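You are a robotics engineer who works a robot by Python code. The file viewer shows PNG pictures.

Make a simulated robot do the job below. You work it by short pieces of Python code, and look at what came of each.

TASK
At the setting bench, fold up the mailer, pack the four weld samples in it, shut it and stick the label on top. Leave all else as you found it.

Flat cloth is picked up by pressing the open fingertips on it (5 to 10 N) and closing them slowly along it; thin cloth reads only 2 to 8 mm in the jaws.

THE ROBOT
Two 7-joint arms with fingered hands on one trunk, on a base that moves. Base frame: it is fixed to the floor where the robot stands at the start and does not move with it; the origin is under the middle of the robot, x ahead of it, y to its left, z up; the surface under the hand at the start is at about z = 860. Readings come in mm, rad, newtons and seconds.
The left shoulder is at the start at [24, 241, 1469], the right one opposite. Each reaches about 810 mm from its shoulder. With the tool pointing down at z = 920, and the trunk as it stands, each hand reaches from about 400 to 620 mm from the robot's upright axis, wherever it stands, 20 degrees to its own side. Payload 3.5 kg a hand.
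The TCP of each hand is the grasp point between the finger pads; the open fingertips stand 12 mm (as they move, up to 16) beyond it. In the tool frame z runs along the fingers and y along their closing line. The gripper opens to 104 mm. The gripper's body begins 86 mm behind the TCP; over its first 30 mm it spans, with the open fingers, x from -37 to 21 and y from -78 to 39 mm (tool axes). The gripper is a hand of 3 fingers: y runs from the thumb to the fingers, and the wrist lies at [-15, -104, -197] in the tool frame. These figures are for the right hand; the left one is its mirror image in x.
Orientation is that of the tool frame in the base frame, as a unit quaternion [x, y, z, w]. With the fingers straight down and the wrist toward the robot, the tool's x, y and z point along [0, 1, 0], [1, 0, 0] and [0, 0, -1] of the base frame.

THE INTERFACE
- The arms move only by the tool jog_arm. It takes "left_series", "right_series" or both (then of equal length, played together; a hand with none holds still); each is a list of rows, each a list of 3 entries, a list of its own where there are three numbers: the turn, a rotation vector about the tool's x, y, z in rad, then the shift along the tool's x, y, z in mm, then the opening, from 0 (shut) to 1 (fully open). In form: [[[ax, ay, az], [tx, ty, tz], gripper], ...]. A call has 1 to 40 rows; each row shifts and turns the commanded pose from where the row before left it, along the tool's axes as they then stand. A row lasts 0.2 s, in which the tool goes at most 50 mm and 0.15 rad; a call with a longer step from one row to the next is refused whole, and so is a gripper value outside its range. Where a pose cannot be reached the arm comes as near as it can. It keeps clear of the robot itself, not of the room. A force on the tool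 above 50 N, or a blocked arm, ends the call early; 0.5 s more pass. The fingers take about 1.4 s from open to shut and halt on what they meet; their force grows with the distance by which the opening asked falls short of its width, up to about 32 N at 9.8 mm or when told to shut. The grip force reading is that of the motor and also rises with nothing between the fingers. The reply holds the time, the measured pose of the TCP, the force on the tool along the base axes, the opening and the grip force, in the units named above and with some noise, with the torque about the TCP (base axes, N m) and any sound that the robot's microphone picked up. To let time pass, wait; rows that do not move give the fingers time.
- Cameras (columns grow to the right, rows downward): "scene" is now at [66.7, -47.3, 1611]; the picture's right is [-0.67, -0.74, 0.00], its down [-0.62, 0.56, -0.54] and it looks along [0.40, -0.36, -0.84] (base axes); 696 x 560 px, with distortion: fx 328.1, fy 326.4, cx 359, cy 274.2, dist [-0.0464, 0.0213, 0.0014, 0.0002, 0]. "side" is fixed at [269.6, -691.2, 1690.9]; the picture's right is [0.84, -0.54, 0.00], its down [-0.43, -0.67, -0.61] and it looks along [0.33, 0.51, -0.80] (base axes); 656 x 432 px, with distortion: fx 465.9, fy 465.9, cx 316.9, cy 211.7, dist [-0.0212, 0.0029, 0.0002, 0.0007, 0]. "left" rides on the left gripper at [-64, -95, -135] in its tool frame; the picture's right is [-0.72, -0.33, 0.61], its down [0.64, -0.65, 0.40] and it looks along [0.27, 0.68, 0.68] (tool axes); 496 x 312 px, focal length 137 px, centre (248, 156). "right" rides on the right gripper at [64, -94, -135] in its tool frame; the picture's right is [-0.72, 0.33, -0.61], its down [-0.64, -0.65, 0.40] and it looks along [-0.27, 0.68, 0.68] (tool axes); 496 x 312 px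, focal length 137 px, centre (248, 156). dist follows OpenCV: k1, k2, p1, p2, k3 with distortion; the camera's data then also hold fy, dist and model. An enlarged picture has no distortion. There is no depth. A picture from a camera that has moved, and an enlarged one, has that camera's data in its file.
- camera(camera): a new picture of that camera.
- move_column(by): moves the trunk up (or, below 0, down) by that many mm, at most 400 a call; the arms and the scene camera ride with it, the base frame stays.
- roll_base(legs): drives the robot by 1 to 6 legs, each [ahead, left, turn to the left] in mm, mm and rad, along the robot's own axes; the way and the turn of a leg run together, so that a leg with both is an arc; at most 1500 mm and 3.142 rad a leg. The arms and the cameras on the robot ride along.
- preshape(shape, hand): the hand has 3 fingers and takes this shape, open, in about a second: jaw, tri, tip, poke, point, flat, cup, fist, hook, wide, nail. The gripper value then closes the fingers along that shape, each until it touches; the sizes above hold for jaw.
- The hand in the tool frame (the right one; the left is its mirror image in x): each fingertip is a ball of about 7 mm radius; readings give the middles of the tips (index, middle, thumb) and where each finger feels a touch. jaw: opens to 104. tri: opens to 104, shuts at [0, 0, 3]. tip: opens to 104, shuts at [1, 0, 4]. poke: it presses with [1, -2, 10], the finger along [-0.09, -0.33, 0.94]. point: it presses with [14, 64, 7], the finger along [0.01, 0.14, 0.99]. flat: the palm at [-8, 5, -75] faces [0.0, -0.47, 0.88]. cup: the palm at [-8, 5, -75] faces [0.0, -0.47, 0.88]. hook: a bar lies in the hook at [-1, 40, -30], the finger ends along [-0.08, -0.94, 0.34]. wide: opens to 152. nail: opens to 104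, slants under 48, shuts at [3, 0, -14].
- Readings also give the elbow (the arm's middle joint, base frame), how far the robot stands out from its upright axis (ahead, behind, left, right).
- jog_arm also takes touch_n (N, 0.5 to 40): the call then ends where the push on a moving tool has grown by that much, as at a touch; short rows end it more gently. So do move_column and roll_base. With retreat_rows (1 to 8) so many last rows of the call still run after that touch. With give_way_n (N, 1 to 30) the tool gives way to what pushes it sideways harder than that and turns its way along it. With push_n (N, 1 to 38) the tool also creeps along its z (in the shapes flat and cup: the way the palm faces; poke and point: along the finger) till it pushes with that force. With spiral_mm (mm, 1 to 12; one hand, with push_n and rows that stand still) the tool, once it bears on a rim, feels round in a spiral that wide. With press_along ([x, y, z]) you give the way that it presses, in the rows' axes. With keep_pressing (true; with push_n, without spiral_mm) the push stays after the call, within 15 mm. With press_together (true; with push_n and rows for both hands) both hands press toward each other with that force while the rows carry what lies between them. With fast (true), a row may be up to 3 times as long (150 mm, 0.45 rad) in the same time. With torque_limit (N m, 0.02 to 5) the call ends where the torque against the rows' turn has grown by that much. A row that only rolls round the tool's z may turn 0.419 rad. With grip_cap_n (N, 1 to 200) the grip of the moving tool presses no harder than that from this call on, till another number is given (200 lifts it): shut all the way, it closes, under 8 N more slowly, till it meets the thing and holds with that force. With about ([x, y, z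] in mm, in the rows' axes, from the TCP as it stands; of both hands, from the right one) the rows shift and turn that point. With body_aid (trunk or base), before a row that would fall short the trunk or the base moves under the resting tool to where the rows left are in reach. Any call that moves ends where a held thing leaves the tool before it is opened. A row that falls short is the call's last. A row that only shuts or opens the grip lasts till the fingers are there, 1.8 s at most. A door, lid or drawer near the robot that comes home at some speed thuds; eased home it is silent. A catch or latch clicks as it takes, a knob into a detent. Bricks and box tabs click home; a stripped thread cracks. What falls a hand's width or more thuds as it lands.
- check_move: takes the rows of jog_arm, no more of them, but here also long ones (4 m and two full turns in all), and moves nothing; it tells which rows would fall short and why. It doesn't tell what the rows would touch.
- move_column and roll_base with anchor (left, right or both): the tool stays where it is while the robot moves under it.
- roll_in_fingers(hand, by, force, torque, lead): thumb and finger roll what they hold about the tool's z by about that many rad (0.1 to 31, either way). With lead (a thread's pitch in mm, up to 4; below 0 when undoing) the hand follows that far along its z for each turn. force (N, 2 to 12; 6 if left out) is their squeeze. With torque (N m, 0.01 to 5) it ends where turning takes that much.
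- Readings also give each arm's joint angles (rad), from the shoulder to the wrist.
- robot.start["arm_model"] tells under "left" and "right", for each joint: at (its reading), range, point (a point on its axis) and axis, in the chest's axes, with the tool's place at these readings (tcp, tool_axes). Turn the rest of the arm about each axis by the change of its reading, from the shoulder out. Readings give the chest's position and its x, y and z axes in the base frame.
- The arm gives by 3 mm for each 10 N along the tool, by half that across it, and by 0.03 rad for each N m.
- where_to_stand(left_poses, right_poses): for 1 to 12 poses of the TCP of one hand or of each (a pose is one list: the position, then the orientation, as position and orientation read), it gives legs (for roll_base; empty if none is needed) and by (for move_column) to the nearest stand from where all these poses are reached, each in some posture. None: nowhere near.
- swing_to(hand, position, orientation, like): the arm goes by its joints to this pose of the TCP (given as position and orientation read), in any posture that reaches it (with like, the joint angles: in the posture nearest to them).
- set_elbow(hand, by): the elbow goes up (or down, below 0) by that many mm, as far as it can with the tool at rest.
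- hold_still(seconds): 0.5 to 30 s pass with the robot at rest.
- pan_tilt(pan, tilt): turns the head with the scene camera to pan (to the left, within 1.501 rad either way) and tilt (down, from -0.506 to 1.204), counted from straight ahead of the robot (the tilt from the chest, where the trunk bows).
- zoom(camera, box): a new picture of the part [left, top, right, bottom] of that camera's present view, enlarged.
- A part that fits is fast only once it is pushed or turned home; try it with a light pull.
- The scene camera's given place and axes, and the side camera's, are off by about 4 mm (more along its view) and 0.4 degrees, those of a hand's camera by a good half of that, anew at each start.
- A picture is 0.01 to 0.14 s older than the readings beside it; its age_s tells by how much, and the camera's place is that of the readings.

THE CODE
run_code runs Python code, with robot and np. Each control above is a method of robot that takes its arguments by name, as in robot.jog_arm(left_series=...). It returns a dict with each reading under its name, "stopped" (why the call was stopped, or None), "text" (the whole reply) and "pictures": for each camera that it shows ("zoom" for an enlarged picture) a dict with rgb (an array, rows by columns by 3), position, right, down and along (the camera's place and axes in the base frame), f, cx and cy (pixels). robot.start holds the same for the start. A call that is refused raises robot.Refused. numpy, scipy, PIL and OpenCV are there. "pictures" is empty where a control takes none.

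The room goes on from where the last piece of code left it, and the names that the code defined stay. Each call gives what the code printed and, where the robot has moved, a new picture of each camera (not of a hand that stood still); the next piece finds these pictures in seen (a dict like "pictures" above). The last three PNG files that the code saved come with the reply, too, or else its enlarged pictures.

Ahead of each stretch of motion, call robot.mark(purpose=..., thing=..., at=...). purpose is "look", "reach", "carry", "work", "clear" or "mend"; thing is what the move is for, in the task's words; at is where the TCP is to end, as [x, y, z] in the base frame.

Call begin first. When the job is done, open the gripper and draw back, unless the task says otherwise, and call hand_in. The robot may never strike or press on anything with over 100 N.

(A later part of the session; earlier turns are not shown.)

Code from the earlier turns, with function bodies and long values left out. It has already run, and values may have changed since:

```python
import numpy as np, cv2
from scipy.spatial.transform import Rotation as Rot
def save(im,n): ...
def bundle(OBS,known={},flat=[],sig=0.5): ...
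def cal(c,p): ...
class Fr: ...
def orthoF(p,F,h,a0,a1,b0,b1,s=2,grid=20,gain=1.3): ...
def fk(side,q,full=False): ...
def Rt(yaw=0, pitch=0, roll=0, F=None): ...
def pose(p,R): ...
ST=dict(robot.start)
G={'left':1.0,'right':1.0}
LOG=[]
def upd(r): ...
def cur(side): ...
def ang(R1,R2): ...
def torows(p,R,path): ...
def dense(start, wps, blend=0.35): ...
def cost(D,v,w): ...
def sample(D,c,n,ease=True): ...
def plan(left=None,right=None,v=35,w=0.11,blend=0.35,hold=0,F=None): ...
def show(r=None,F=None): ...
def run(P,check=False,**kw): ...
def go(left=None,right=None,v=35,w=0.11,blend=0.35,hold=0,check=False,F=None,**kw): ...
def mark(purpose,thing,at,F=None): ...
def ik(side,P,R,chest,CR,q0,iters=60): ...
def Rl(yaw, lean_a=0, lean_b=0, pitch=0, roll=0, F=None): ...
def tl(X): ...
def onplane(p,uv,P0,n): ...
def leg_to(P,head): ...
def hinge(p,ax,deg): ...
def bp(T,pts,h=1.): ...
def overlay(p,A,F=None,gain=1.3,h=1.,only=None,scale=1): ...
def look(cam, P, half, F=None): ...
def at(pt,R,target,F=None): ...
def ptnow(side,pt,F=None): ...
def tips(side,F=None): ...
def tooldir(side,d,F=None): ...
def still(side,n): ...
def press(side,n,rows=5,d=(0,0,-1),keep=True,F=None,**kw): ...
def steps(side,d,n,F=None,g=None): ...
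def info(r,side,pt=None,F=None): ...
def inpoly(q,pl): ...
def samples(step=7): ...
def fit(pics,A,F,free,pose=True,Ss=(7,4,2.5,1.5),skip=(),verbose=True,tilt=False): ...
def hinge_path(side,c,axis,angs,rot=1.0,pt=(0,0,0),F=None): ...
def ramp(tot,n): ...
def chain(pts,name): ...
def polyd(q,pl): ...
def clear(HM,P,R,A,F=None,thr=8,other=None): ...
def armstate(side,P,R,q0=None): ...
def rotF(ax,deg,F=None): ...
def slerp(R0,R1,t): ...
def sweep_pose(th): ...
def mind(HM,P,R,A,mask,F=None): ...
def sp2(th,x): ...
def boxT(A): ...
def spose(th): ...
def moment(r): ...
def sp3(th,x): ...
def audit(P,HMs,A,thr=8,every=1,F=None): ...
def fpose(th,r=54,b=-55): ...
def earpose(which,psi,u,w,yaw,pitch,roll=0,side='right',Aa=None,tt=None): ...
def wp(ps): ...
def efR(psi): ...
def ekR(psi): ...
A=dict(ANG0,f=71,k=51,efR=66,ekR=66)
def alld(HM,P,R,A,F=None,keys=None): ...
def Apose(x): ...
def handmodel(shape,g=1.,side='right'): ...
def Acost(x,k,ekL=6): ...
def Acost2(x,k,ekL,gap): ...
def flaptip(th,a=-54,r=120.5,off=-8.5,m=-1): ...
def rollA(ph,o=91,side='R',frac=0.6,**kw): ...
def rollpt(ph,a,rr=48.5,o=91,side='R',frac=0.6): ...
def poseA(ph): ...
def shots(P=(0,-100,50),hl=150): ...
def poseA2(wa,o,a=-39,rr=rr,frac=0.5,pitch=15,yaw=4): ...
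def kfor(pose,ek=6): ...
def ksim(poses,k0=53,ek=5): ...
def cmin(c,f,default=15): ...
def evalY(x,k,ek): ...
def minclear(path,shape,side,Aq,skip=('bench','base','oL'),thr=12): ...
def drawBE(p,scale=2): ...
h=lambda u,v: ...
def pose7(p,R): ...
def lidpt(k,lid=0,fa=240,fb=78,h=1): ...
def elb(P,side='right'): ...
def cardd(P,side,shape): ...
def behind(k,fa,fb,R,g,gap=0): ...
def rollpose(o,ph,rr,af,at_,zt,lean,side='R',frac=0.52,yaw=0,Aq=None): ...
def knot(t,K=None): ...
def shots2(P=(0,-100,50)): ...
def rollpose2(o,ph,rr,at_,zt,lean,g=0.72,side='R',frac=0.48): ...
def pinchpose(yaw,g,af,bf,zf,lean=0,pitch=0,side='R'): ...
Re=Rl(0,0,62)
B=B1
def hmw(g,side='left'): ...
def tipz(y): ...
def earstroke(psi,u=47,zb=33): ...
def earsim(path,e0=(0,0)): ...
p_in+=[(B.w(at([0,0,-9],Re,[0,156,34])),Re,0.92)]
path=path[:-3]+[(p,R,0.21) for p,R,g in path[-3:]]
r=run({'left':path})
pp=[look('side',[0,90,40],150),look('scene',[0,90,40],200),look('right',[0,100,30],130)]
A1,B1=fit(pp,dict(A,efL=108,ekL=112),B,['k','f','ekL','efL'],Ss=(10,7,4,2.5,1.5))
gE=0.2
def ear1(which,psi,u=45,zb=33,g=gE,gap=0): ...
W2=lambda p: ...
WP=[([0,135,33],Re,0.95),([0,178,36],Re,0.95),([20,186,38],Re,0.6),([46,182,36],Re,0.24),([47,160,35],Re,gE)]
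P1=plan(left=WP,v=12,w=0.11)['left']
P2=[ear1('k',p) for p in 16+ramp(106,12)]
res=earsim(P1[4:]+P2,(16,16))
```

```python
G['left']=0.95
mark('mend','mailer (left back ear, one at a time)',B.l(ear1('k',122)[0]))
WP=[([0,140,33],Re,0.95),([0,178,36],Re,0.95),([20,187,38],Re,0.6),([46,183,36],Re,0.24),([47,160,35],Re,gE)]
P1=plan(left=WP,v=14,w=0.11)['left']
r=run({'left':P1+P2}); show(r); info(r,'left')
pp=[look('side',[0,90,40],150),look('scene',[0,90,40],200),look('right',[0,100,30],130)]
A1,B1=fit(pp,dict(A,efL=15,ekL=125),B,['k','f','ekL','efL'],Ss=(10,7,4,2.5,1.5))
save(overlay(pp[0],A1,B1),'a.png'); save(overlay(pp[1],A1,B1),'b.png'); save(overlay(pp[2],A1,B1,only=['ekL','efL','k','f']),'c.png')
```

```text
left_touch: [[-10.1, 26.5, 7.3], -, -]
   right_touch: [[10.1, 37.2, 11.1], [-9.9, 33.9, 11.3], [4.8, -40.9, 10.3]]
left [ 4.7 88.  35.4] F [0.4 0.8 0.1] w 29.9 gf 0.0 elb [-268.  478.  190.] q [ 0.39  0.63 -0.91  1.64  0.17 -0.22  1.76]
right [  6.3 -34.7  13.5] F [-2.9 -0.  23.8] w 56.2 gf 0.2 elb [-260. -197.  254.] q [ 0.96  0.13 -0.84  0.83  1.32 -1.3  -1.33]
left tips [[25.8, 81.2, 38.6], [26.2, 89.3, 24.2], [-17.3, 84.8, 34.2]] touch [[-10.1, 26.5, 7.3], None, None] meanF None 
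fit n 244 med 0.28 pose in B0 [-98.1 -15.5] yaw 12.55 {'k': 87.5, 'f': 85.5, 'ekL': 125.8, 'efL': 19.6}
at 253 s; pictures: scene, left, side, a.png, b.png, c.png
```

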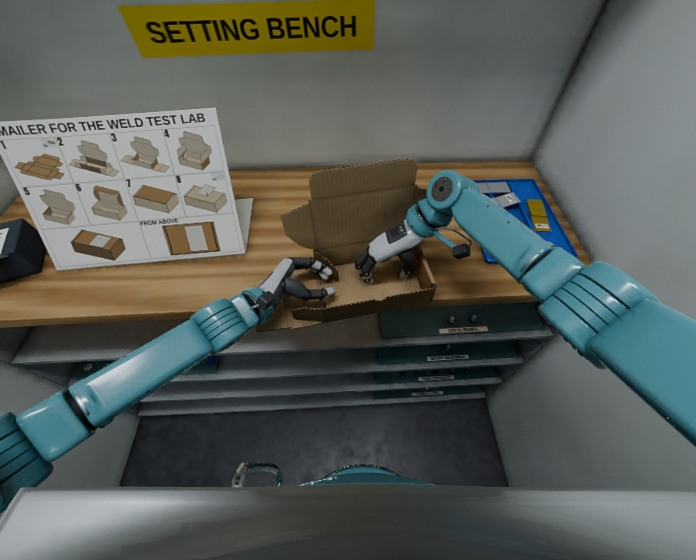

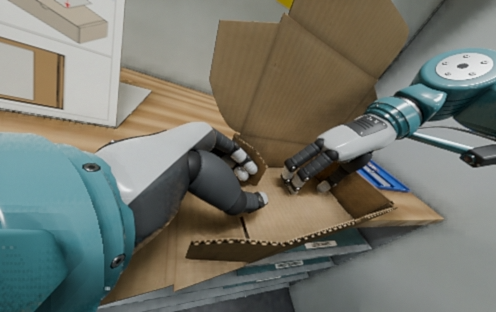

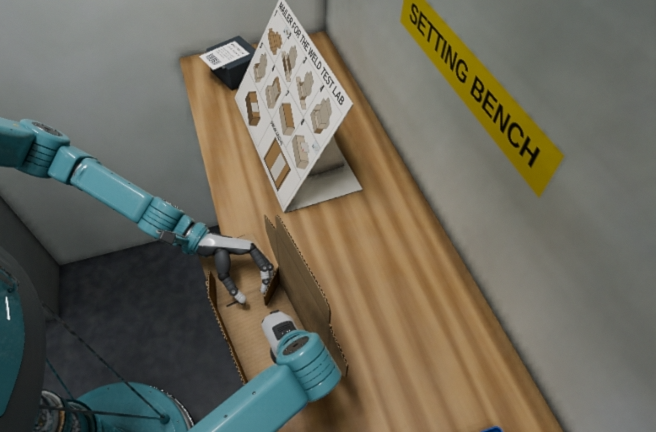

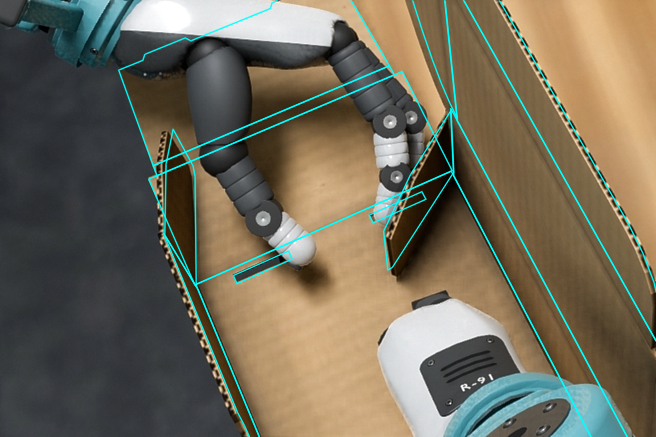

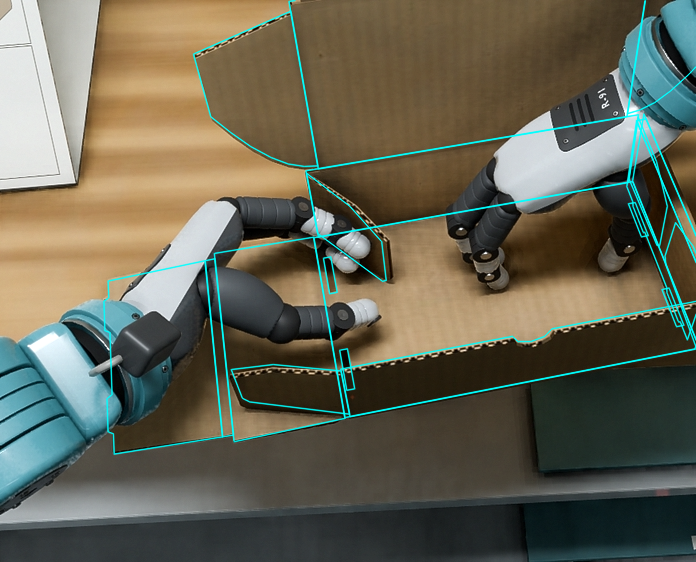

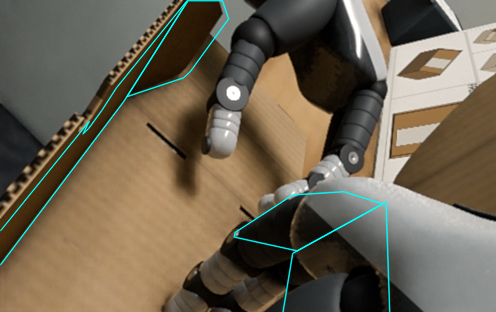

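```python
gF=0.33
WPo=[([4,115,35],Re,gE),([6,160,36],Re,0.25),([-8,181,37],Re,gF),([-34,182,36],Re,gF),([-38,160,35],Re,gF)]
P1=plan(left=WPo,v=16,w=0.11)['left']
P2=[ear1('f',p,np.interp(p,[80,130],[45,38]),g=gF) for p in 14+ramp(115,12)]
print([ {k:v for k,v in clear(hmw(g),p,R,dict(A,efL=15,ekL=64),thr=5).items() if 'efL' in k} for p,R,g in P1])
for (p,R,g),o in zip(P2,earsim(P2,(15,64))): print(B.l(p).round(0),round(g,2),o,B.l(p+R@[-6,7.5+76*g,3.5]).round(0))
```

```text
[{}, {}, {}, {}, {}, {}, {}, {}, {}, {}, {}]
[-30. 152.  35.] 0.33 (20, 64, {}) [  3. 146.  38.]
[-22. 150.  35.] 0.33 (31, 64, {}) [ 11. 144.  38.]
[-14. 147.  35.] 0.33 (41, 64, {}) [ 18. 141.  38.]
[ -8. 142.  35.] 0.33 (51, 64, {}) [ 25. 136.  38.]
[ -2. 136.  35.] 0.33 (61, 67, {}) [ 31. 130.  38.]
[  3. 130.  35.] 0.33 (71, 74, {}) [ 35. 124.  38.]
[  6. 122.  35.] 0.33 (82, 85, {}) [ 38. 116.  38.]
[  6. 114.  35.] 0.33 (92, 100, {}) [ 39. 108.  38.]
[  6. 107.  35.] 0.33 (102, 113, {}) [ 38. 101.  38.]
[  3. 100.  35.] 0.33 (113, 122, {}) [36. 94. 38.]
[ 0. 93. 35.] 0.33 (123, 128, {}) [33. 87. 38.]
[-2. 90. 35.] 0.33 (129, 129, {}) [30. 84. 38.]
at 253 s; pictures: none, as the robot has not moved
```

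```python
mark('work','mailer (fold the left front ear in)',B.l(P2[-1][0]))
r=run({'left':P1+P2}); show(r); info(r,'left')
pp=[look('side',[0,90,40],150),look('scene',[0,90,40],200),look('right',[0,100,30],130)]
A1,B1=fit(pp,dict(A,efL=128,ekL=131,f=83),B,['k','f','ekL','efL'],Ss=(6,4,2.5,1.5))
save(overlay(pp[0],A1,B1),'a.png'); save(overlay(pp[1],A1,B1),'b.png')
```

```text
left_touch: [[-9.9, 34.6, 11.7], -, [-4.4, -35.3, 11.7]]
   right_touch: [[10.5, 36.9, 11.1], [-9.0, 33.2, 11.3], [5.7, -41.0, 11.4]]
left [-3.1 88.9 35.3] F [-0.8  1.5 -0.6] w 49.3 gf 0.1 elb [-269.  482.  192.] q [ 0.37  0.64 -0.9   1.65  0.12 -0.21  1.81]
right [  6.4 -34.7  13.5] F [-3.  -1.5 23.8] w 56.2 gf 0.6 elb [-257. -196.  256.] q [ 0.96  0.13 -0.84  0.83  1.32 -1.3  -1.33]
left tips [[28.5, 82.3, 39.3], [29.3, 89.8, 23.7], [-35.4, 86.7, 34.0]] touch [[-9.9, 34.6, 11.7], None, [-4.4, -35.3, 11.7]] meanF None 
fit n 230 med 0.3 pose in B0 [-99.5 -15.3] yaw 12.15 {'k': 87.4, 'f': 86.5, 'ekL': 130.2, 'efL': 132.0}
at 258 s; pictures: scene, left, side, a.png, b.png
```

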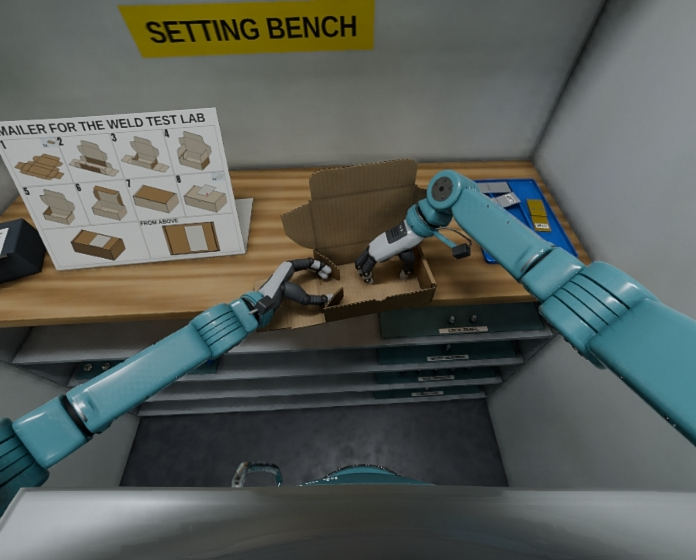

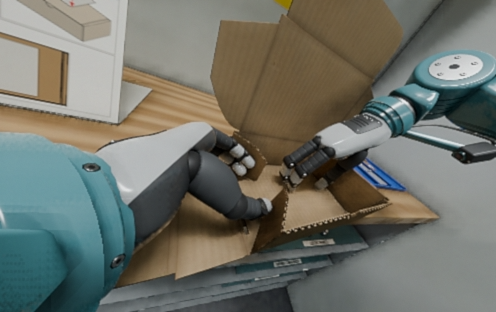

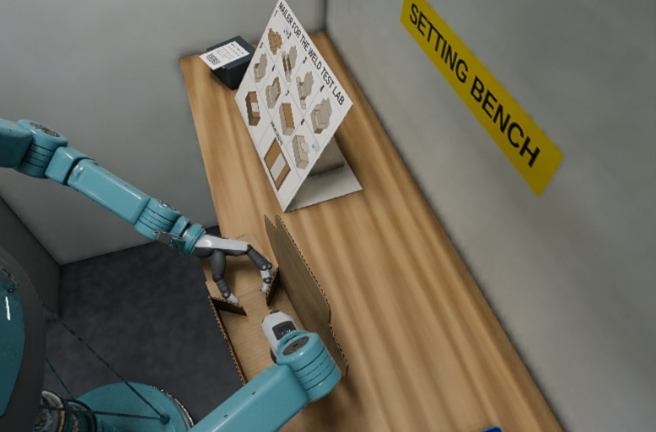

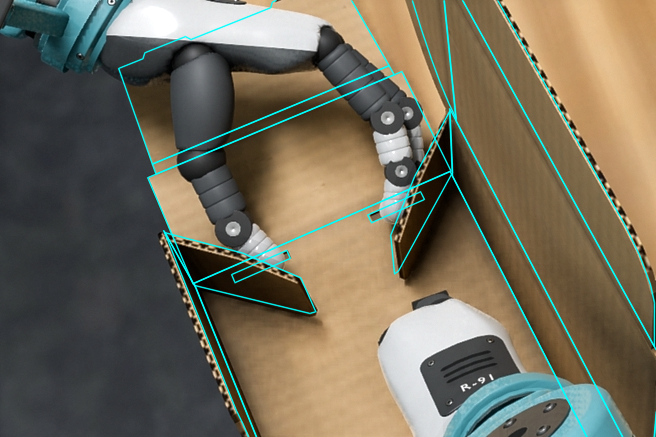

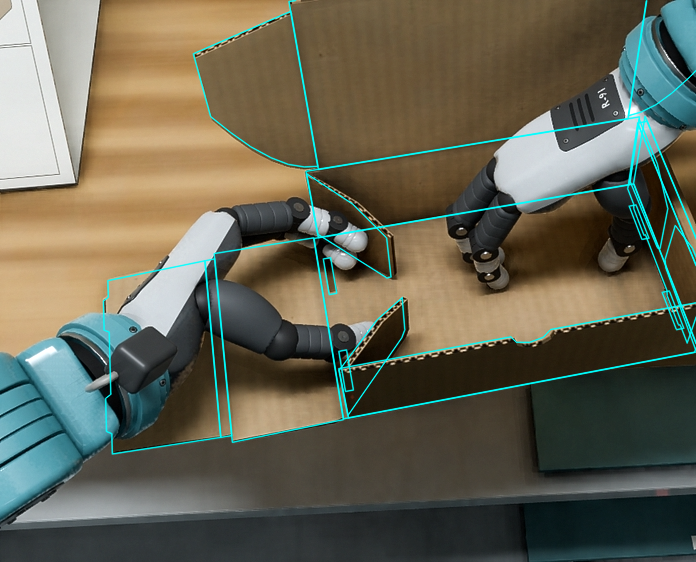

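```python
B=B1; gL=0.2; yL=7.5+76*gL; TH=np.array([0,-yL,2.5])
A.update(efL=68,ekL=68,f=84.5,k=86)
def liftpose(th,a=-50,r=119,gap=0):
    R=Rl(-8,0,np.interp(th,[0,90],[4,4]),np.interp(th,[0,90],[55,36]))
    return (B.w(at(TH,R,flaptip(th,a,r,-8.5-gap,m=1))),R,gL)
def rollL(ph,rr,a,pitch,lean,yaw,o=91,frac=0.53,extra=0):
    Aa=rollA(ph,o,'L',frac); T=boxT(Aa)['iL']; c=bp(T,[(0,177.7+rr)],-7.5+extra)[0]; n=-T[:3,2]
    R=Rl(yaw,0,lean,pitch); Rb=B.R.T@R; balls=np.array([TH,[-6,yL,3.5],[11,yL,4.]]); d=balls@Rb.T@n
    wts=np.exp(-(d-d.min())/2.); wts/=wts.sum(); pos=c-Rb@(wts@balls); pos-=n*min(((pos+balls@Rb.T-c)@n).min(),0)
    pos[0]=a-(Rb@TH)[0]
    return (B.w(pos),R,gL),Aa
#     phi rr  a  pitch lean yaw
KL=np.array([[14,48,-50,36,4,-8],[50,44,-40,26,2,-5],[90,42,-29,13,0,-3],[120,42,-27,8,-2,-2],[150,44,-26,3,-6,-1],[170,45,-26,1,-9,0],[180,45,-26,0,-10,0]])
p0=liftpose(0,gap=3); c0=B.l(p0[0])
WP=[([-3,85,35],Re,gF),([-3,120,36],Re,gF),([-14,175,48],Rl(-2,0,52,8),0.28),([-60,222,52],Rl(-6,0,26,34),gL),(c0+[-36,0,4],p0[1],gL),(c0+[-16,0,-1],p0[1],gL),(c0,p0[1],gL)]
P=plan(left=WP[1:],v=22,w=0.12)
def aud(path,As,thr=6):
    q=ST['left_joint angles']
    for i,(p,R,g) in enumerate(path):
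        q,e,el=armstate('left',p,R,q)
        print(i,'e%.0f'%e,el.round(0),np.round(q[[3,5,6]],2),clear(hmw(g),p,R,As[i] if isinstance(As,list) else As,thr=thr,other=(handmodel('jaw',.55,'right'),*cur('right'))))
ths=list(ramp(95,8)); rl=[rollL(*knot(t,KL)) for t in np.arange(0.5,6.01,0.5)]
aud(P['left']+[liftpose(t) for t in ths]+[x[0] for x in rl],[A]*len(P['left'])+[dict(A,oL=min(t,90),sL=max(0,t-90)*2,efL=88,ekL=88) for t in ths]+[x[1] for x in rl])
print([{k:v for k,v in clear(handmodel('jaw',.55,'right'),*cur('right'),x[1],thr=20).items() if 'iL' in k} for x in rl[2:8]])
```

```text
0 e0 [-274.  490.  194.] [ 1.67 -0.2   1.81] {'index/ekL': -8.8, 'middle/ekL': -9.0, 'thumb/efL': -8.5}
1 e0 [-276.  504.  202.] [ 1.69 -0.18  1.82] {'index/ekL': -6.4, 'indextip/ekL': 0.2, 'middle/ekL': -5.6, 'middletip/ekL': -7.2, 'thumb/efL': -7.3, 'thumbtip/efL': -5.3}
2 e0 [-291.  518.  204.] [ 1.77 -0.24  1.81] {'indextip/ekL': 1.4}
3 e0 [-309.  529.  206.] [ 1.86 -0.32  1.8 ] {}
4 e0 [-333.  534.  202.] [ 1.95 -0.41  1.78] {}
5 e0 [-358.  531.  193.] [ 2.02 -0.48  1.76] {}
6 e0 [-384.  524.  185.] [ 2.07 -0.53  1.73] {}
7 e0 [-410.  514.  178.] [ 2.1  -0.56  1.71] {}
8 e0 [-436.  501.  172.] [ 2.12 -0.57  1.7 ] {}
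9 e0 [-462.  482.  167.] [ 2.1  -0.54  1.72] {}
10 e0 [-485.  458.  162.] [ 2.04 -0.48  1.82] {}
11 e0 [-495.  443.  159.] [ 1.96 -0.48  2.02] {}
12 e0 [-489.  443.  157.] [ 1.87 -0.59  2.17] {}
13 e0 [-475.  442.  153.] [ 1.76 -0.69  2.23] {}
14 e0 [-462.  438.  148.] [ 1.72 -0.67  2.24] {'thumb/iL': 3.5, 'thumbtip/iL': 3.5}
15 e0 [-456.  436.  146.] [ 1.71 -0.65  2.23] {'thumb/iL': 1.4, 'thumbtip/iL': 2.9}
16 e0 [-470.  430.  147.] [ 1.82 -0.55  2.09] {'thumb/iL': -1.7, 'thumbtip/iL': -0.1}
17 e0 [-494.  400.  147.] [ 1.97 -0.36  1.78] {'thumb/iL': -1.8, 'thumbtip/iL': -0.1}
18 e0 [-504.  373.  146.] [ 2.08 -0.3   1.19] {'thumb/iL': -1.7, 'thumbtip/iL': -0.1}
19 e0 [-479.  395.  141.] [ 2.17 -0.53  1.01] {'thumb/iL': -1.4, 'thumbtip/iL': -0.1}
20 e0 [-458.  390.  135.] [ 2.22 -0.69  0.88] {'thumb/iL': -0.9, 'thumbtip/iL': -0.0}
21 e0 [-440.  370.  130.] [ 2.23 -0.83  0.78] {'thumb/iL': -0.1, 'thumbtip/iL': -0.0}
22 e0 [-426.  344.  127.] [ 2.21 -0.93  0.71] {'indextip/iL': 5.9, 'thumb/iL': 0.4, 'thumbtip/iL': -0.0}
23 e0 [-422.  329.  127.] [ 2.17 -0.95  0.7 ] {'thumb/iL': 0.2, 'thumbtip/iL': -0.8}
24 e0 [-406.  301.  129.] [ 2.1  -1.05  0.64] {'thumb/iL': 1.8, 'thumbtip/iL': 0.0}
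25 e0 [-392.  277.  133.] [ 2.02 -1.14  0.6 ] {'thumb/iL': 2.5, 'thumbtip/iL': 0.0}
26 e0 [-375.  255.  140.] [ 1.93 -1.23  0.56] {'thumb/iL': 3.4, 'thumbtip/iL': 0.0}
27 e0 [-358.  239.  147.] [ 1.83 -1.3   0.52] {'hands indextip/middle': 30.0, 'thumb/iL': 3.9, 'thumbtip/iL': 0.0}
28 e0 [-353.  234.  150.] [ 1.77 -1.32  0.53] {'hands indextip/middle': 23.0, 'middletip/iL': 4.2, 'thumb/iL': 3.9, 'thumbtip/iL': 0.0}
29 e0 [-348.  229.  153.] [ 1.7  -1.32  0.54] {'hands indextip/middle': 15.8, 'middle/iL': 3.5, 'middletip/iL': -0.0, 'thumb/iL': 4.0, 'thumbtip/iL': 0.4}
30 e0 [-341.  224.  156.] [ 1.63 -1.35  0.54] {'hands index/middle': 14.0, 'middle/iL': 2.9, 'middletip/iL': -0.0, 'thumbtip/iL': 4.5}
31 e0 [-335.  221.  158.] [ 1.58 -1.37  0.53] {'hands index/middle': 17.9, 'middle/iL': 2.1, 'middletip/iL': -0.0}
32 e0 [-332.  221.  159.] [ 1.56 -1.39  0.53] {'hands index/middle': 22.2, 'middle/iL': 1.5, 'middletip/iL': -0.0}
33 e0 [-330.  222.  159.] [ 1.55 -1.4   0.53] {'hands index/middle': 27.3, 'middle/iL': 1.0, 'middletip/iL': -0.0}
34 e0 [-329.  223.  159.] [ 1.54 -1.41  0.52] {'hands index/middle': 30.3, 'middle/iL': 0.7, 'middletip/iL': -0.0}
35 e0 [-328.  224.  159.] [ 1.55 -1.42  0.51] {'hands index/middle': 33.5, 'middle/ekL': 4.0, 'middle/iL': 0.4, 'middle/sL': 4.4, 'middletip/ekL': 3.5, 'middletip/iL': -0.0}
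[{}, {'middle/iL': 16.7}, {'middle/iL': 13.1}, {}, {}, {}]
at 258 s; pictures: none, as the robot has not moved
```

```python
def liftpose(th,a=-50,r=119,gap=0):
    R=Rl(np.interp(th,[0,40,90],[-16,-14,-8]),0,np.interp(th,[0,90],[2,4]),np.interp(th,[0,40,90],[52,42,36]))
    return (B.w(at(TH,R,flaptip(th,a,r,-8.5-gap,m=1))),R,gL)
p0=liftpose(0,gap=3); c0=B.l(p0[0])
pc=B.l(cur('left')[0])
r=run({'left':[(B.w(pc+[0,-2,0]),Re,gF),(B.w(pc+[0,-3.5,0]),Re,gF)]},touch_n=5); show(r)
WP=[([-3,120,36],Re,gF),([-14,175,48],Rl(-3,0,52,8),0.28),([-60,218,52],Rl(-10,0,26,32),gL),(c0+[-36,0,4],p0[1],gL),(c0+[-16,0,-1],p0[1],gL),(c0,p0[1],gL)]
P=plan(left=WP,v=22,w=0.12)
aud(P['left'][-5:]+[liftpose(t) for t in range(0,91,15)],dict(A,oL=0),thr=4)
mark('reach','mailer (left side flap)',c0)
r=run(P); show(r); info(r,'left')
pp=[look('side',[0,130,30],170),look('scene',[0,130,30],220),look('left',[-40,200,0],120)]
A1,B1=fit(pp[:2],A,B,['k','f','ekL','efL'],Ss=(6,4,2.5,1.5))
save(overlay(pp[0],A1,B1),'a.png'); save(overlay(pp[1],A1,B1),'b.png'); save(overlay(pp[2],A1,B1,only=['iL','oL','efL','ekL']),'c.png')
```

```text
left_touch: [[-9.1, 33.6, 12.4], -, [-3.7, -39.0, 12.3]]
   right_touch: [[10.0, 37.0, 10.6], [-8.2, 34.7, 10.9], [4.9, -40.7, 10.8]]
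left [-2.  85.5 33.6] F [-0.6  0.4  0.8] w 51.8 gf 0.1 elb [-270.  479.  189.] q [ 0.38  0.63 -0.91  1.66  0.13 -0.23  1.81]
right [  6.8 -35.   13.5] F [-1.8 -0.8 23.7] w 56.2 gf 0.8 elb [-256. -196.  256.] q [ 0.96  0.13 -0.84  0.83  1.32 -1.3  -1.33]
0 e0 [-506.  431.  160.] [ 1.98 -0.22  1.98] {}
1 e0 [-493.  450.  161.] [ 1.9  -0.38  2.22] {}
2 e0 [-476.  459.  159.] [ 1.81 -0.49  2.28] {}
3 e0 [-462.  454.  154.] [ 1.77 -0.47  2.29] {'thumb/iL': 3.1, 'thumbtip/iL': 3.5}
4 e0 [-456.  452.  151.] [ 1.76 -0.45  2.28] {'thumb/iL': 0.7, 'thumbtip/iL': 2.9}
5 e0 [-457.  451.  152.] [ 1.77 -0.44  2.27] {'thumb/iL': -2.3, 'thumbtip/iL': -0.1}
6 e0 [-501.  388.  147.] [ 1.95 -0.08  1.88] {}
7 e0 [-516.  259.  163.] [2.1  0.4  1.95] {}
8 e0 [-514.  255.  163.] [2.2  0.44 2.42] {}
9 e17 [-512.  253.  163.] [2.25 0.5  2.52] {}
10 e41 [-512.  252.  164.] [2.26 0.55 2.49] {}
11 e66 [-518.  251.  166.] [2.24 0.57 2.47] {}
   right_touch: [[9.4, 37.2, 11.0], [-9.7, 33.9, 10.2], [5.2, -40.6, 10.5]]
left [-37.6 224.3  10.3] F [0.8 0.1 0.2] w 32.1 gf 0.0 elb [-444.  463.  154.] q [-0.28  0.4  -0.43  1.77 -1.93 -0.5   2.23]
right [  6.8 -35.   13.5] F [-3.3 -0.9 24.8] w 56.2 gf 1.0 elb [-256. -196.  256.] q [ 0.96  0.13 -0.84  0.83  1.32 -1.3  -1.33]
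left tips [[-22.7, 213.7, 26.3], [-18.0, 230.7, 25.6], [-49.2, 226.4, -9.3]] touch None meanF None 
fit n 254 med 0.05 pose in B0 [-98.5 -15.3] yaw 12.41 {'k': 87.4, 'f': 86.0, 'ekL': 71.7, 'efL': 67.8}
at 263 s; pictures: scene, left, side, a.png, b.png, c.png
```

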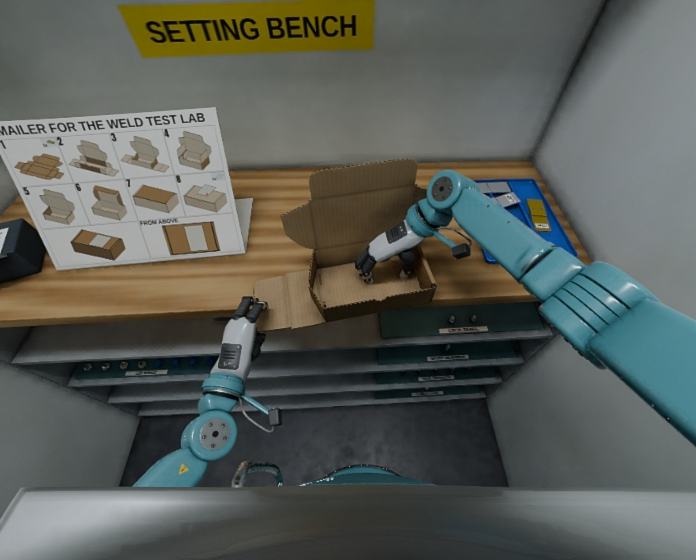

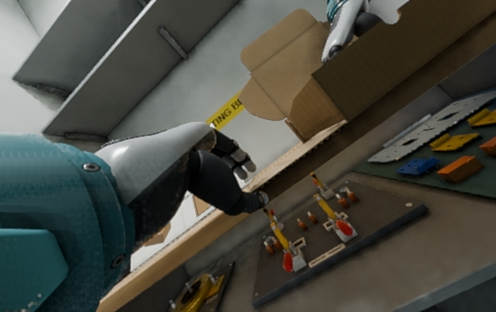

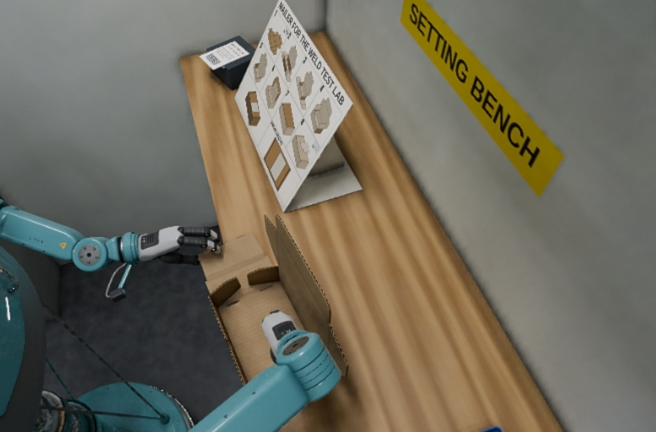

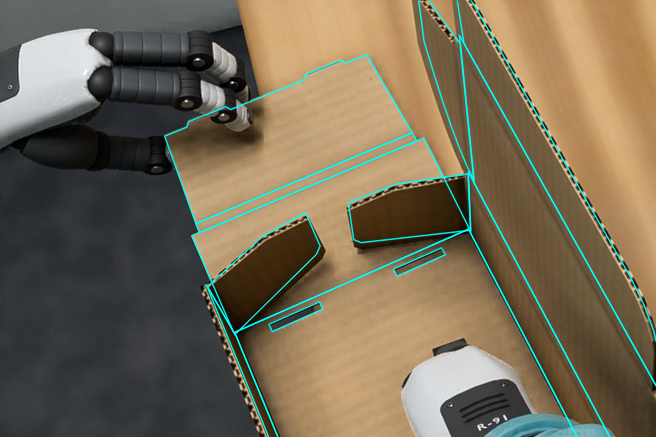

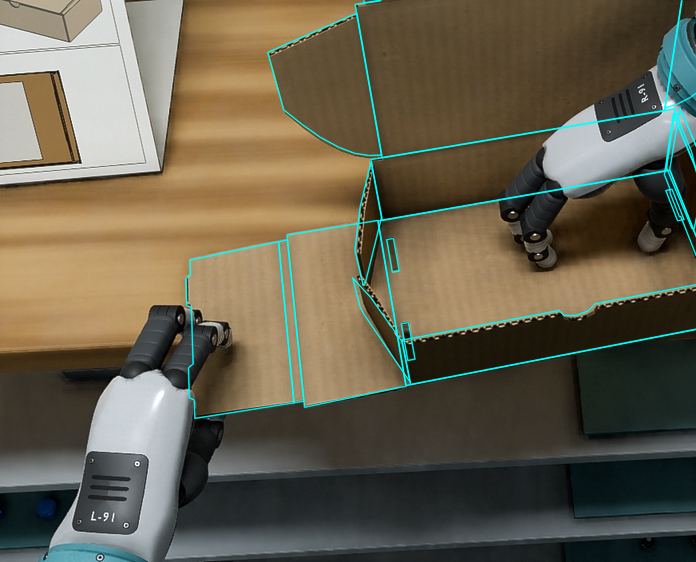

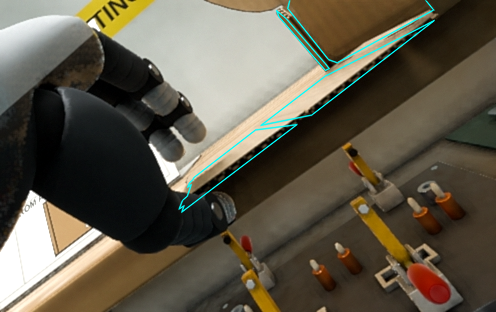

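```python
B=B1; A.update(efL=68,ekL=71)
def mk(y1,l1,p1):
    def f(th,a=-50,r=119,gap=0):
        R=Rl(np.interp(th,[0,14,50,90],[-16,y1,y1,-8]),0,np.interp(th,[0,14,50,90],[2,l1,l1,4]),np.interp(th,[0,14,50,90],[52,p1,p1-8,36]))
        return (B.w(at(TH,R,flaptip(th,a,r,-8.5-gap,m=1))),R,gL)
    return f
for y1,l1,p1 in[(-8,4,52),(-4,4,52),(0,4,52),(-8,10,52),(-4,10,52),(-4,4,56),(-4,4,46),(0,10,50)]:
    f=mk(y1,l1,p1); q=ST['left_joint angles']; Q=[]
    for t in np.arange(0,91,3.):
        p,R,g=f(t); q,e,el=armstate('left',p,R,q); Q.append(np.r_[q,e])
    Q=np.array(Q); print(y1,l1,p1,'max q6',Q[:,5].max().round(2),'max step',np.abs(np.diff(Q[:,:7],axis=0)).max().round(2),'e',Q[:,7].max().round(0))
```

```text
-8 4 52 max q6 -0.29 max step 0.14 e 0.0
-4 4 52 max q6 -0.34 max step 0.12 e 0.0
0 4 52 max q6 -0.39 max step 0.1 e 0.0
-8 10 52 max q6 -0.33 max step 0.13 e 0.0
-4 10 52 max q6 -0.38 max step 0.11 e 0.0
-4 4 56 max q6 -0.35 max step 0.11 e 0.0
-4 4 46 max q6 -0.3 max step 0.19 e 0.0
0 10 50 max q6 -0.41 max step 0.1 e 0.0
at 263 s; pictures: none, as the robot has not moved
```

```python
liftpose=mk(-2,6,52)
path=[liftpose(t) for t in ramp(46,10)]
run({'left':path+[liftpose(t) for t in np.arange(52,95,6)]},check=True)
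mark('work','mailer (fold up the left side wall)',B.l(liftpose(95)[0]))
r=run({'left':path},touch_n=6); show(r); info(r,'left')
pp=[look('side',[0,130,50],170),look('scene',[0,130,50],220),look('right',[0,110,40],130)]
A1,B1=fit(pp,dict(A,oL=40,sL=6,iL=5,efL=80,ekL=80),B,['k','f','ekL','efL','oL','sL'],Ss=(8,4,2.5,1.5))
save(overlay(pp[0],A1,B1),'a.png'); save(overlay(pp[1],A1,B1),'b.png')
```

```text
18 rows; every row is in reach
left fingertips at the last pose, as now bent (base frame): [[375.0, -272.0, 1005.0], [379.0, -255.0, 1004.0], [339.0, -259.0, 978.0]]
   left_touch: [-, -, [-5.6, -25.6, -10.4]]
   right_touch: [[9.6, 36.9, 11.3], [-9.9, 34.4, 11.0], [4.5, -41.3, 10.8]]
left [-34.8 197.2  96.1] F [ 0.8  1.1 -1.2] w 32.1 gf 0.0 elb [-455.  411.  139.] q [-0.27  0.21 -0.46  2.14 -1.13 -0.73  1.25]
right [  5.7 -34.8  13.5] F [-2.2 -0.4 24.3] w 56.2 gf 0.5 elb [-258. -194.  256.] q [ 0.96  0.13 -0.84  0.83  1.32 -1.3  -1.33]
left tips [[-15.9, 191.2, 110.1], [-15.4, 208.7, 108.4], [-48.6, 196.4, 78.0]] touch [None, None, [-5.6, -25.6, -10.4]] meanF None 
fit n 326 med 0.42 pose in B0 [-98.1 -15.2] yaw 12.71 {'k': 84.1, 'f': 82.6, 'ekL': 73.4, 'efL': 76.7, 'oL': 26.7, 'sL': 34.7}
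at 268 s; pictures: scene, left, side, a.png, b.png
```

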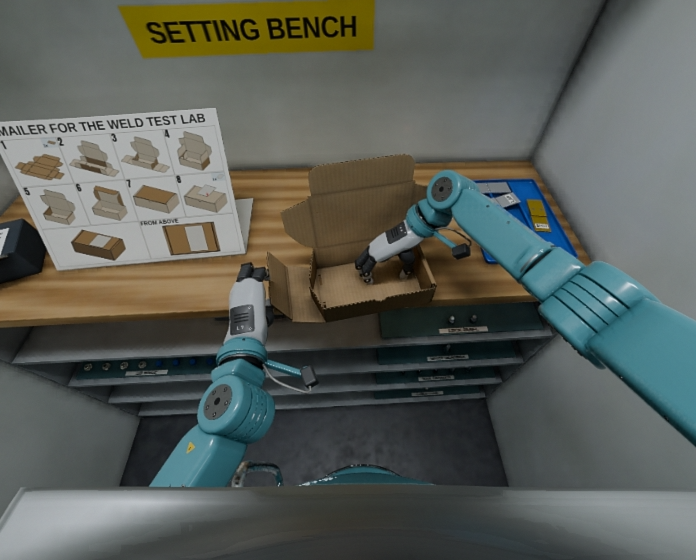

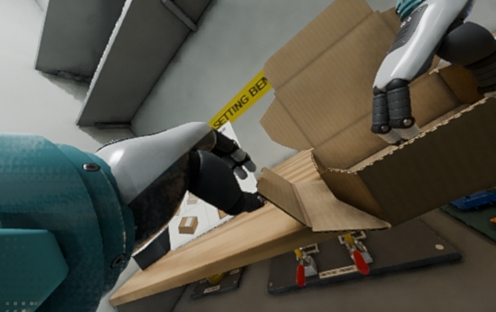

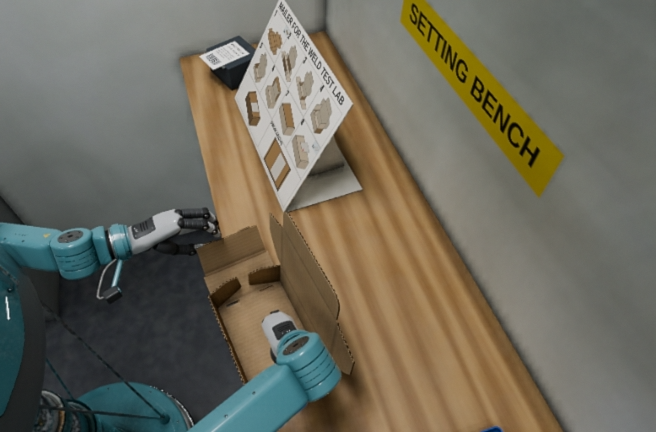

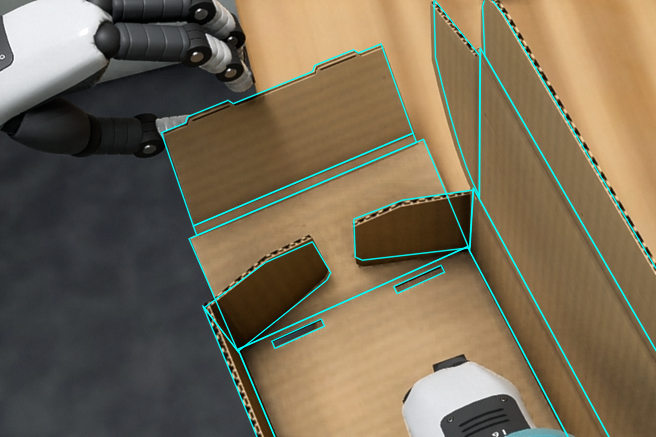

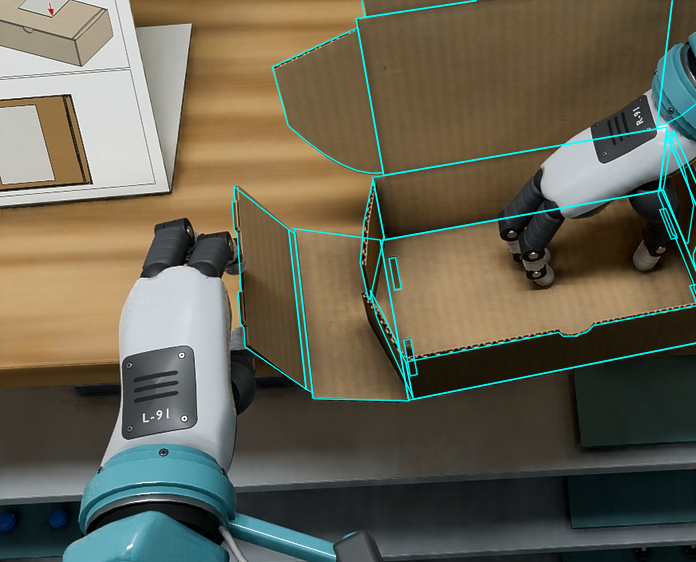

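```python
r=upd(robot.hold_still(seconds=0.8)); info(r,'left'); print(r['left_wrist_torque'],[l for x in LOG[-3:] for l in x['text'].split('\n') if 'heard' in l])
pp=[look('side',[0,130,40],110),look('scene',[0,130,40],150),look('right',[-20,115,25],70),look('left',[-20,130,30],110),look('side',[0,-60,50],200),look('scene',[0,0,100],300)]
A2,B2=fit(pp,dict(A1,f=82,k=82,lid=0,tuck=0),B1,['k','lid','f','ekL','efL','oL','sL','iL'],Ss=(4,2.5,1.5))
save(overlay(pp[0],A2,B2,scale=1.5),'a.png'); save(overlay(pp[2],A2,B2,gain=1.8,only=['efL','ekL','oL','f'],scale=1.5),'b.png'); save(overlay(pp[3],A2,B2,gain=1.5,only=['efL','ekL','oL','iL','f'],scale=1.5),'c.png')
```

```text
left tips [[-15.9, 191.3, 110.2], [-15.4, 208.8, 108.5], [-48.7, 195.9, 78.1]] touch [None, None, [-6.8, -26.2, -10.4]] meanF [ 0.39  1.19 -0.71] 
[0.01, -0.02, -0.05] []
fit n 534 med 0.4 pose in B0 [-98.7 -15.3] yaw 12.33 {'k': 86.7, 'lid': -4.9, 'f': 83.1, 'ekL': 71.2, 'efL': 76.4, 'oL': 26.3, 'sL': 32.5, 'iL': 8.1}
at 268 s; pictures: scene, side, a.png, b.png, c.png
```

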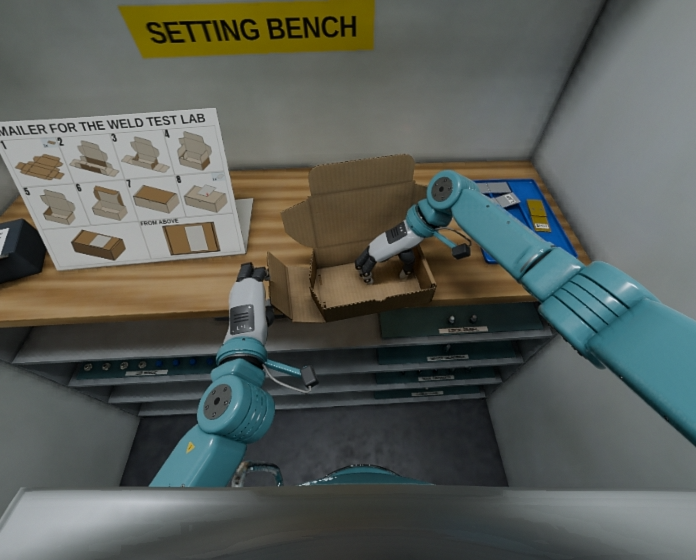

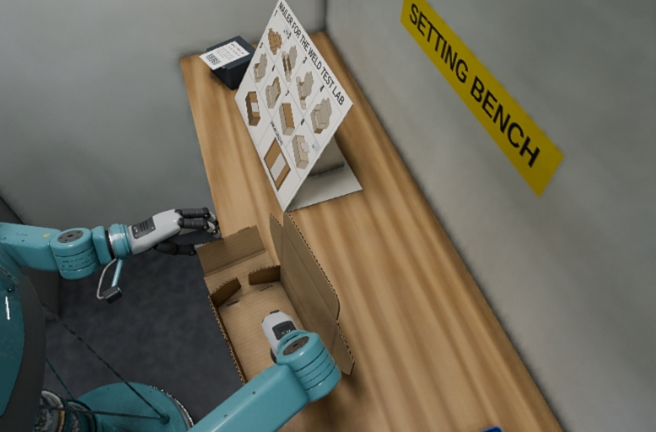

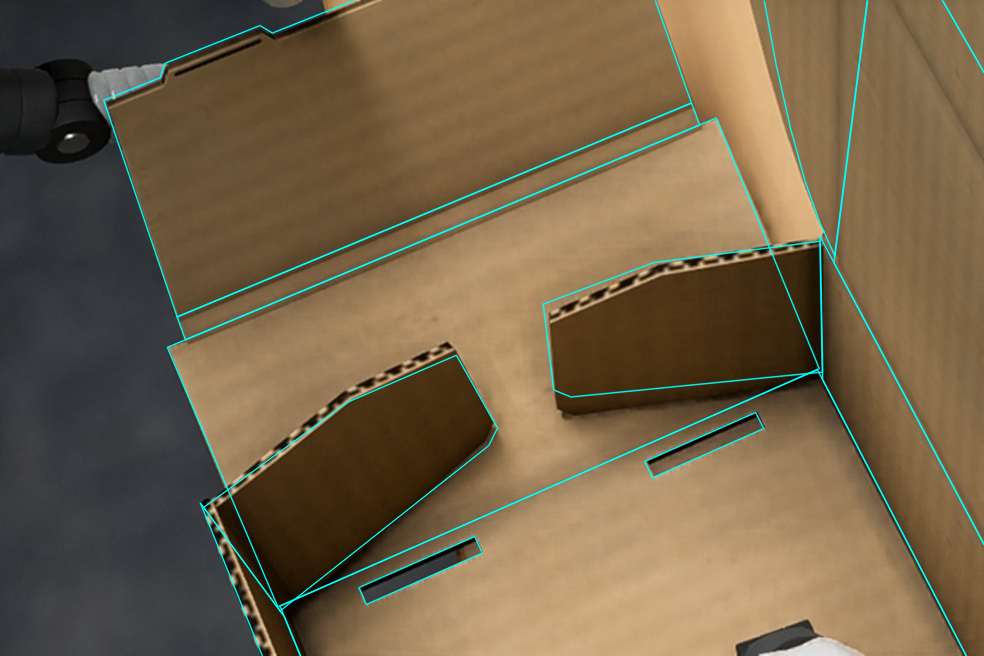

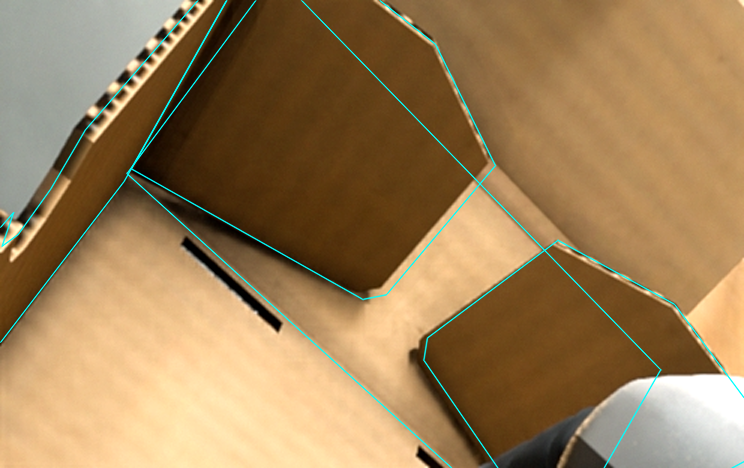

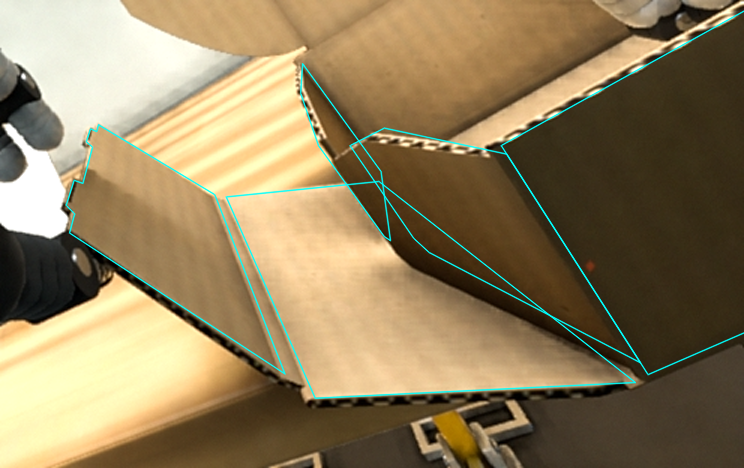

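```python
B=B2; A.update(oL=26.3,sL=26,iL=15,efL=72,ekL=75,f=83,k=82.5,lid=0,tuck=0)
pL,RLn=cur('left'); print(clear(hmw(gL),pL,RLn,A,thr=5))
Tth=tips('left')[2]
def posefrom(T,Fp,spin):
    d=np.array(Fp)-np.array(T); sep=np.linalg.norm(d); y=d/sep
    z0=np.array([0,0,-1.]); z0-=y*(y@z0); z0/=np.linalg.norm(z0)
    z=Rot.from_rotvec(y*np.radians(spin)).apply(z0); x=np.cross(y,z); R=B.R@np.c_[x,y,z]
    yy=sep/2; return (B.w(at([0,-yy,2.5],R,T)),R,(yy-7.5)/76)
out=[]
for ta in(-52,-42,-32):
  for dr in(0,-8,-14):
    for u,w in((52,44),(42,50),(34,54)):
      for spin in(-20,0,15,30,45,60):
        T=Tth+[ta-Tth[0],dr*0.39,dr*0.92]
        Fp=bp(boxT(A)['efL'],[(-(66.5+w),104.5+u)],-7.5-3)[0]
        p,R,g=posefrom(T,Fp,spin)
        c=clear(hmw(g),p,R,A,thr=6); bad=min([v for n,v in c.items() if not(n.endswith('efL') and not n.startswith(('thumb','palm')))and n not in('thumbtip/iL',)]+[6])
        ce=min([v for n,v in c.items() if n.endswith('efL')]+[6])
        ang=np.degrees(Rot.from_matrix(R@RLn.T).magnitude())
        if bad>-1.0: out.append((round(ang),ta,dr,u,spin,round(g,2),bad,ce))
print(sorted(out)[:15])
```

```text
{'thumb/iL': -1.5, 'thumbtip/iL': -0.3}
[(101, -42, -14, 34, 60, np.float64(0.33), -0.3, -0.9), (106, -32, -14, 34, 60, np.float64(0.34), 0.2, -0.8), (109, -32, -8, 34, 60, np.float64(0.36), -0.5, -1.5)]
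at 268 s; pictures: none, as the robot has not moved
```

```python
out=[]
TA=boxT(A)
for ta in(-54,-46,-38):
  for key,fb in(('oL',160),('oL',169),('iL',183),('iL',193),('iL',205),('iL',218)):
    for u,w in((52,44),(42,50),(34,54),(45,36)):
      for spin in(0,15,30,45,60,75):
        T=bp(TA[key],[(ta,fb)],-7.5)[0]
        Fp=bp(TA['efL'],[(-(66.5+w),104.5+u)],-7.5-4)[0]
        p,R,g=posefrom(T,Fp,spin)
        c=clear(hmw(g),p,R,A,thr=6); cb={n:v for n,v in c.items() if not(n.endswith('efL') and not n.startswith(('thumb','palm'))) and not(n.startswith('thumb') and n.split('/')[1] in('iL','oL','sL') and v>-2.5)}
        bad=min(list(cb.values())+[6]); ce=min([v for n,v in c.items() if n.endswith('efL')]+[6])
        ang=np.degrees(Rot.from_matrix(R@RLn.T).magnitude())
        if bad>2: out.append((round(ang),ta,key,fb,u,w,spin,round(float(g),2),bad,ce))
for fb in(160,169,183,193,205,218): print([o for o in sorted(out) if o[3]==fb][:3])
```

```text
[(39, -54, 'oL', 160, 52, 44, 45, 0.23, 6, -6.6), (39, -46, 'oL', 160, 52, 44, 30, 0.21, 6, -0.3), (40, -46, 'oL', 160, 52, 44, 45, 0.21, 6, -3.3)]
[(43, -54, 'oL', 169, 52, 44, 30, 0.25, 6, -2.0), (45, -54, 'oL', 169, 52, 44, 15, 0.25, 6, 0.4), (48, -46, 'oL', 169, 52, 44, 30, 0.22, 6, -0.5)]
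[(60, -54, 'iL', 183, 52, 44, 30, 0.27, 6, -3.9), (61, -54, 'iL', 183, 52, 44, 15, 0.27, 6, -1.9), (63, -54, 'iL', 183, 52, 44, 45, 0.27, 6, -7.0)]
[(69, -54, 'iL', 193, 52, 44, 30, 0.28, 6, -5.6), (71, -54, 'iL', 193, 52, 44, 45, 0.28, 6, -8.1), (73, -54, 'iL', 193, 42, 50, 30, 0.27, 6, -1.4)]
[(83, -54, 'iL', 205, 42, 50, 45, 0.3, 6, -2.9), (85, -54, 'iL', 205, 34, 54, 30, 0.3, 6, -0.7), (86, -54, 'iL', 205, 34, 54, 45, 0.3, 6, 0.1)]
[(101, -46, 'iL', 218, 34, 54, 60, 0.34, 4.5, -0.9), (105, -38, 'iL', 218, 34, 54, 60, 0.34, 6, -0.6), (108, -38, 'iL', 218, 34, 54, 75, 0.34, 2.9, -0.4)]
at 268 s; pictures: none, as the robot has not moved
```

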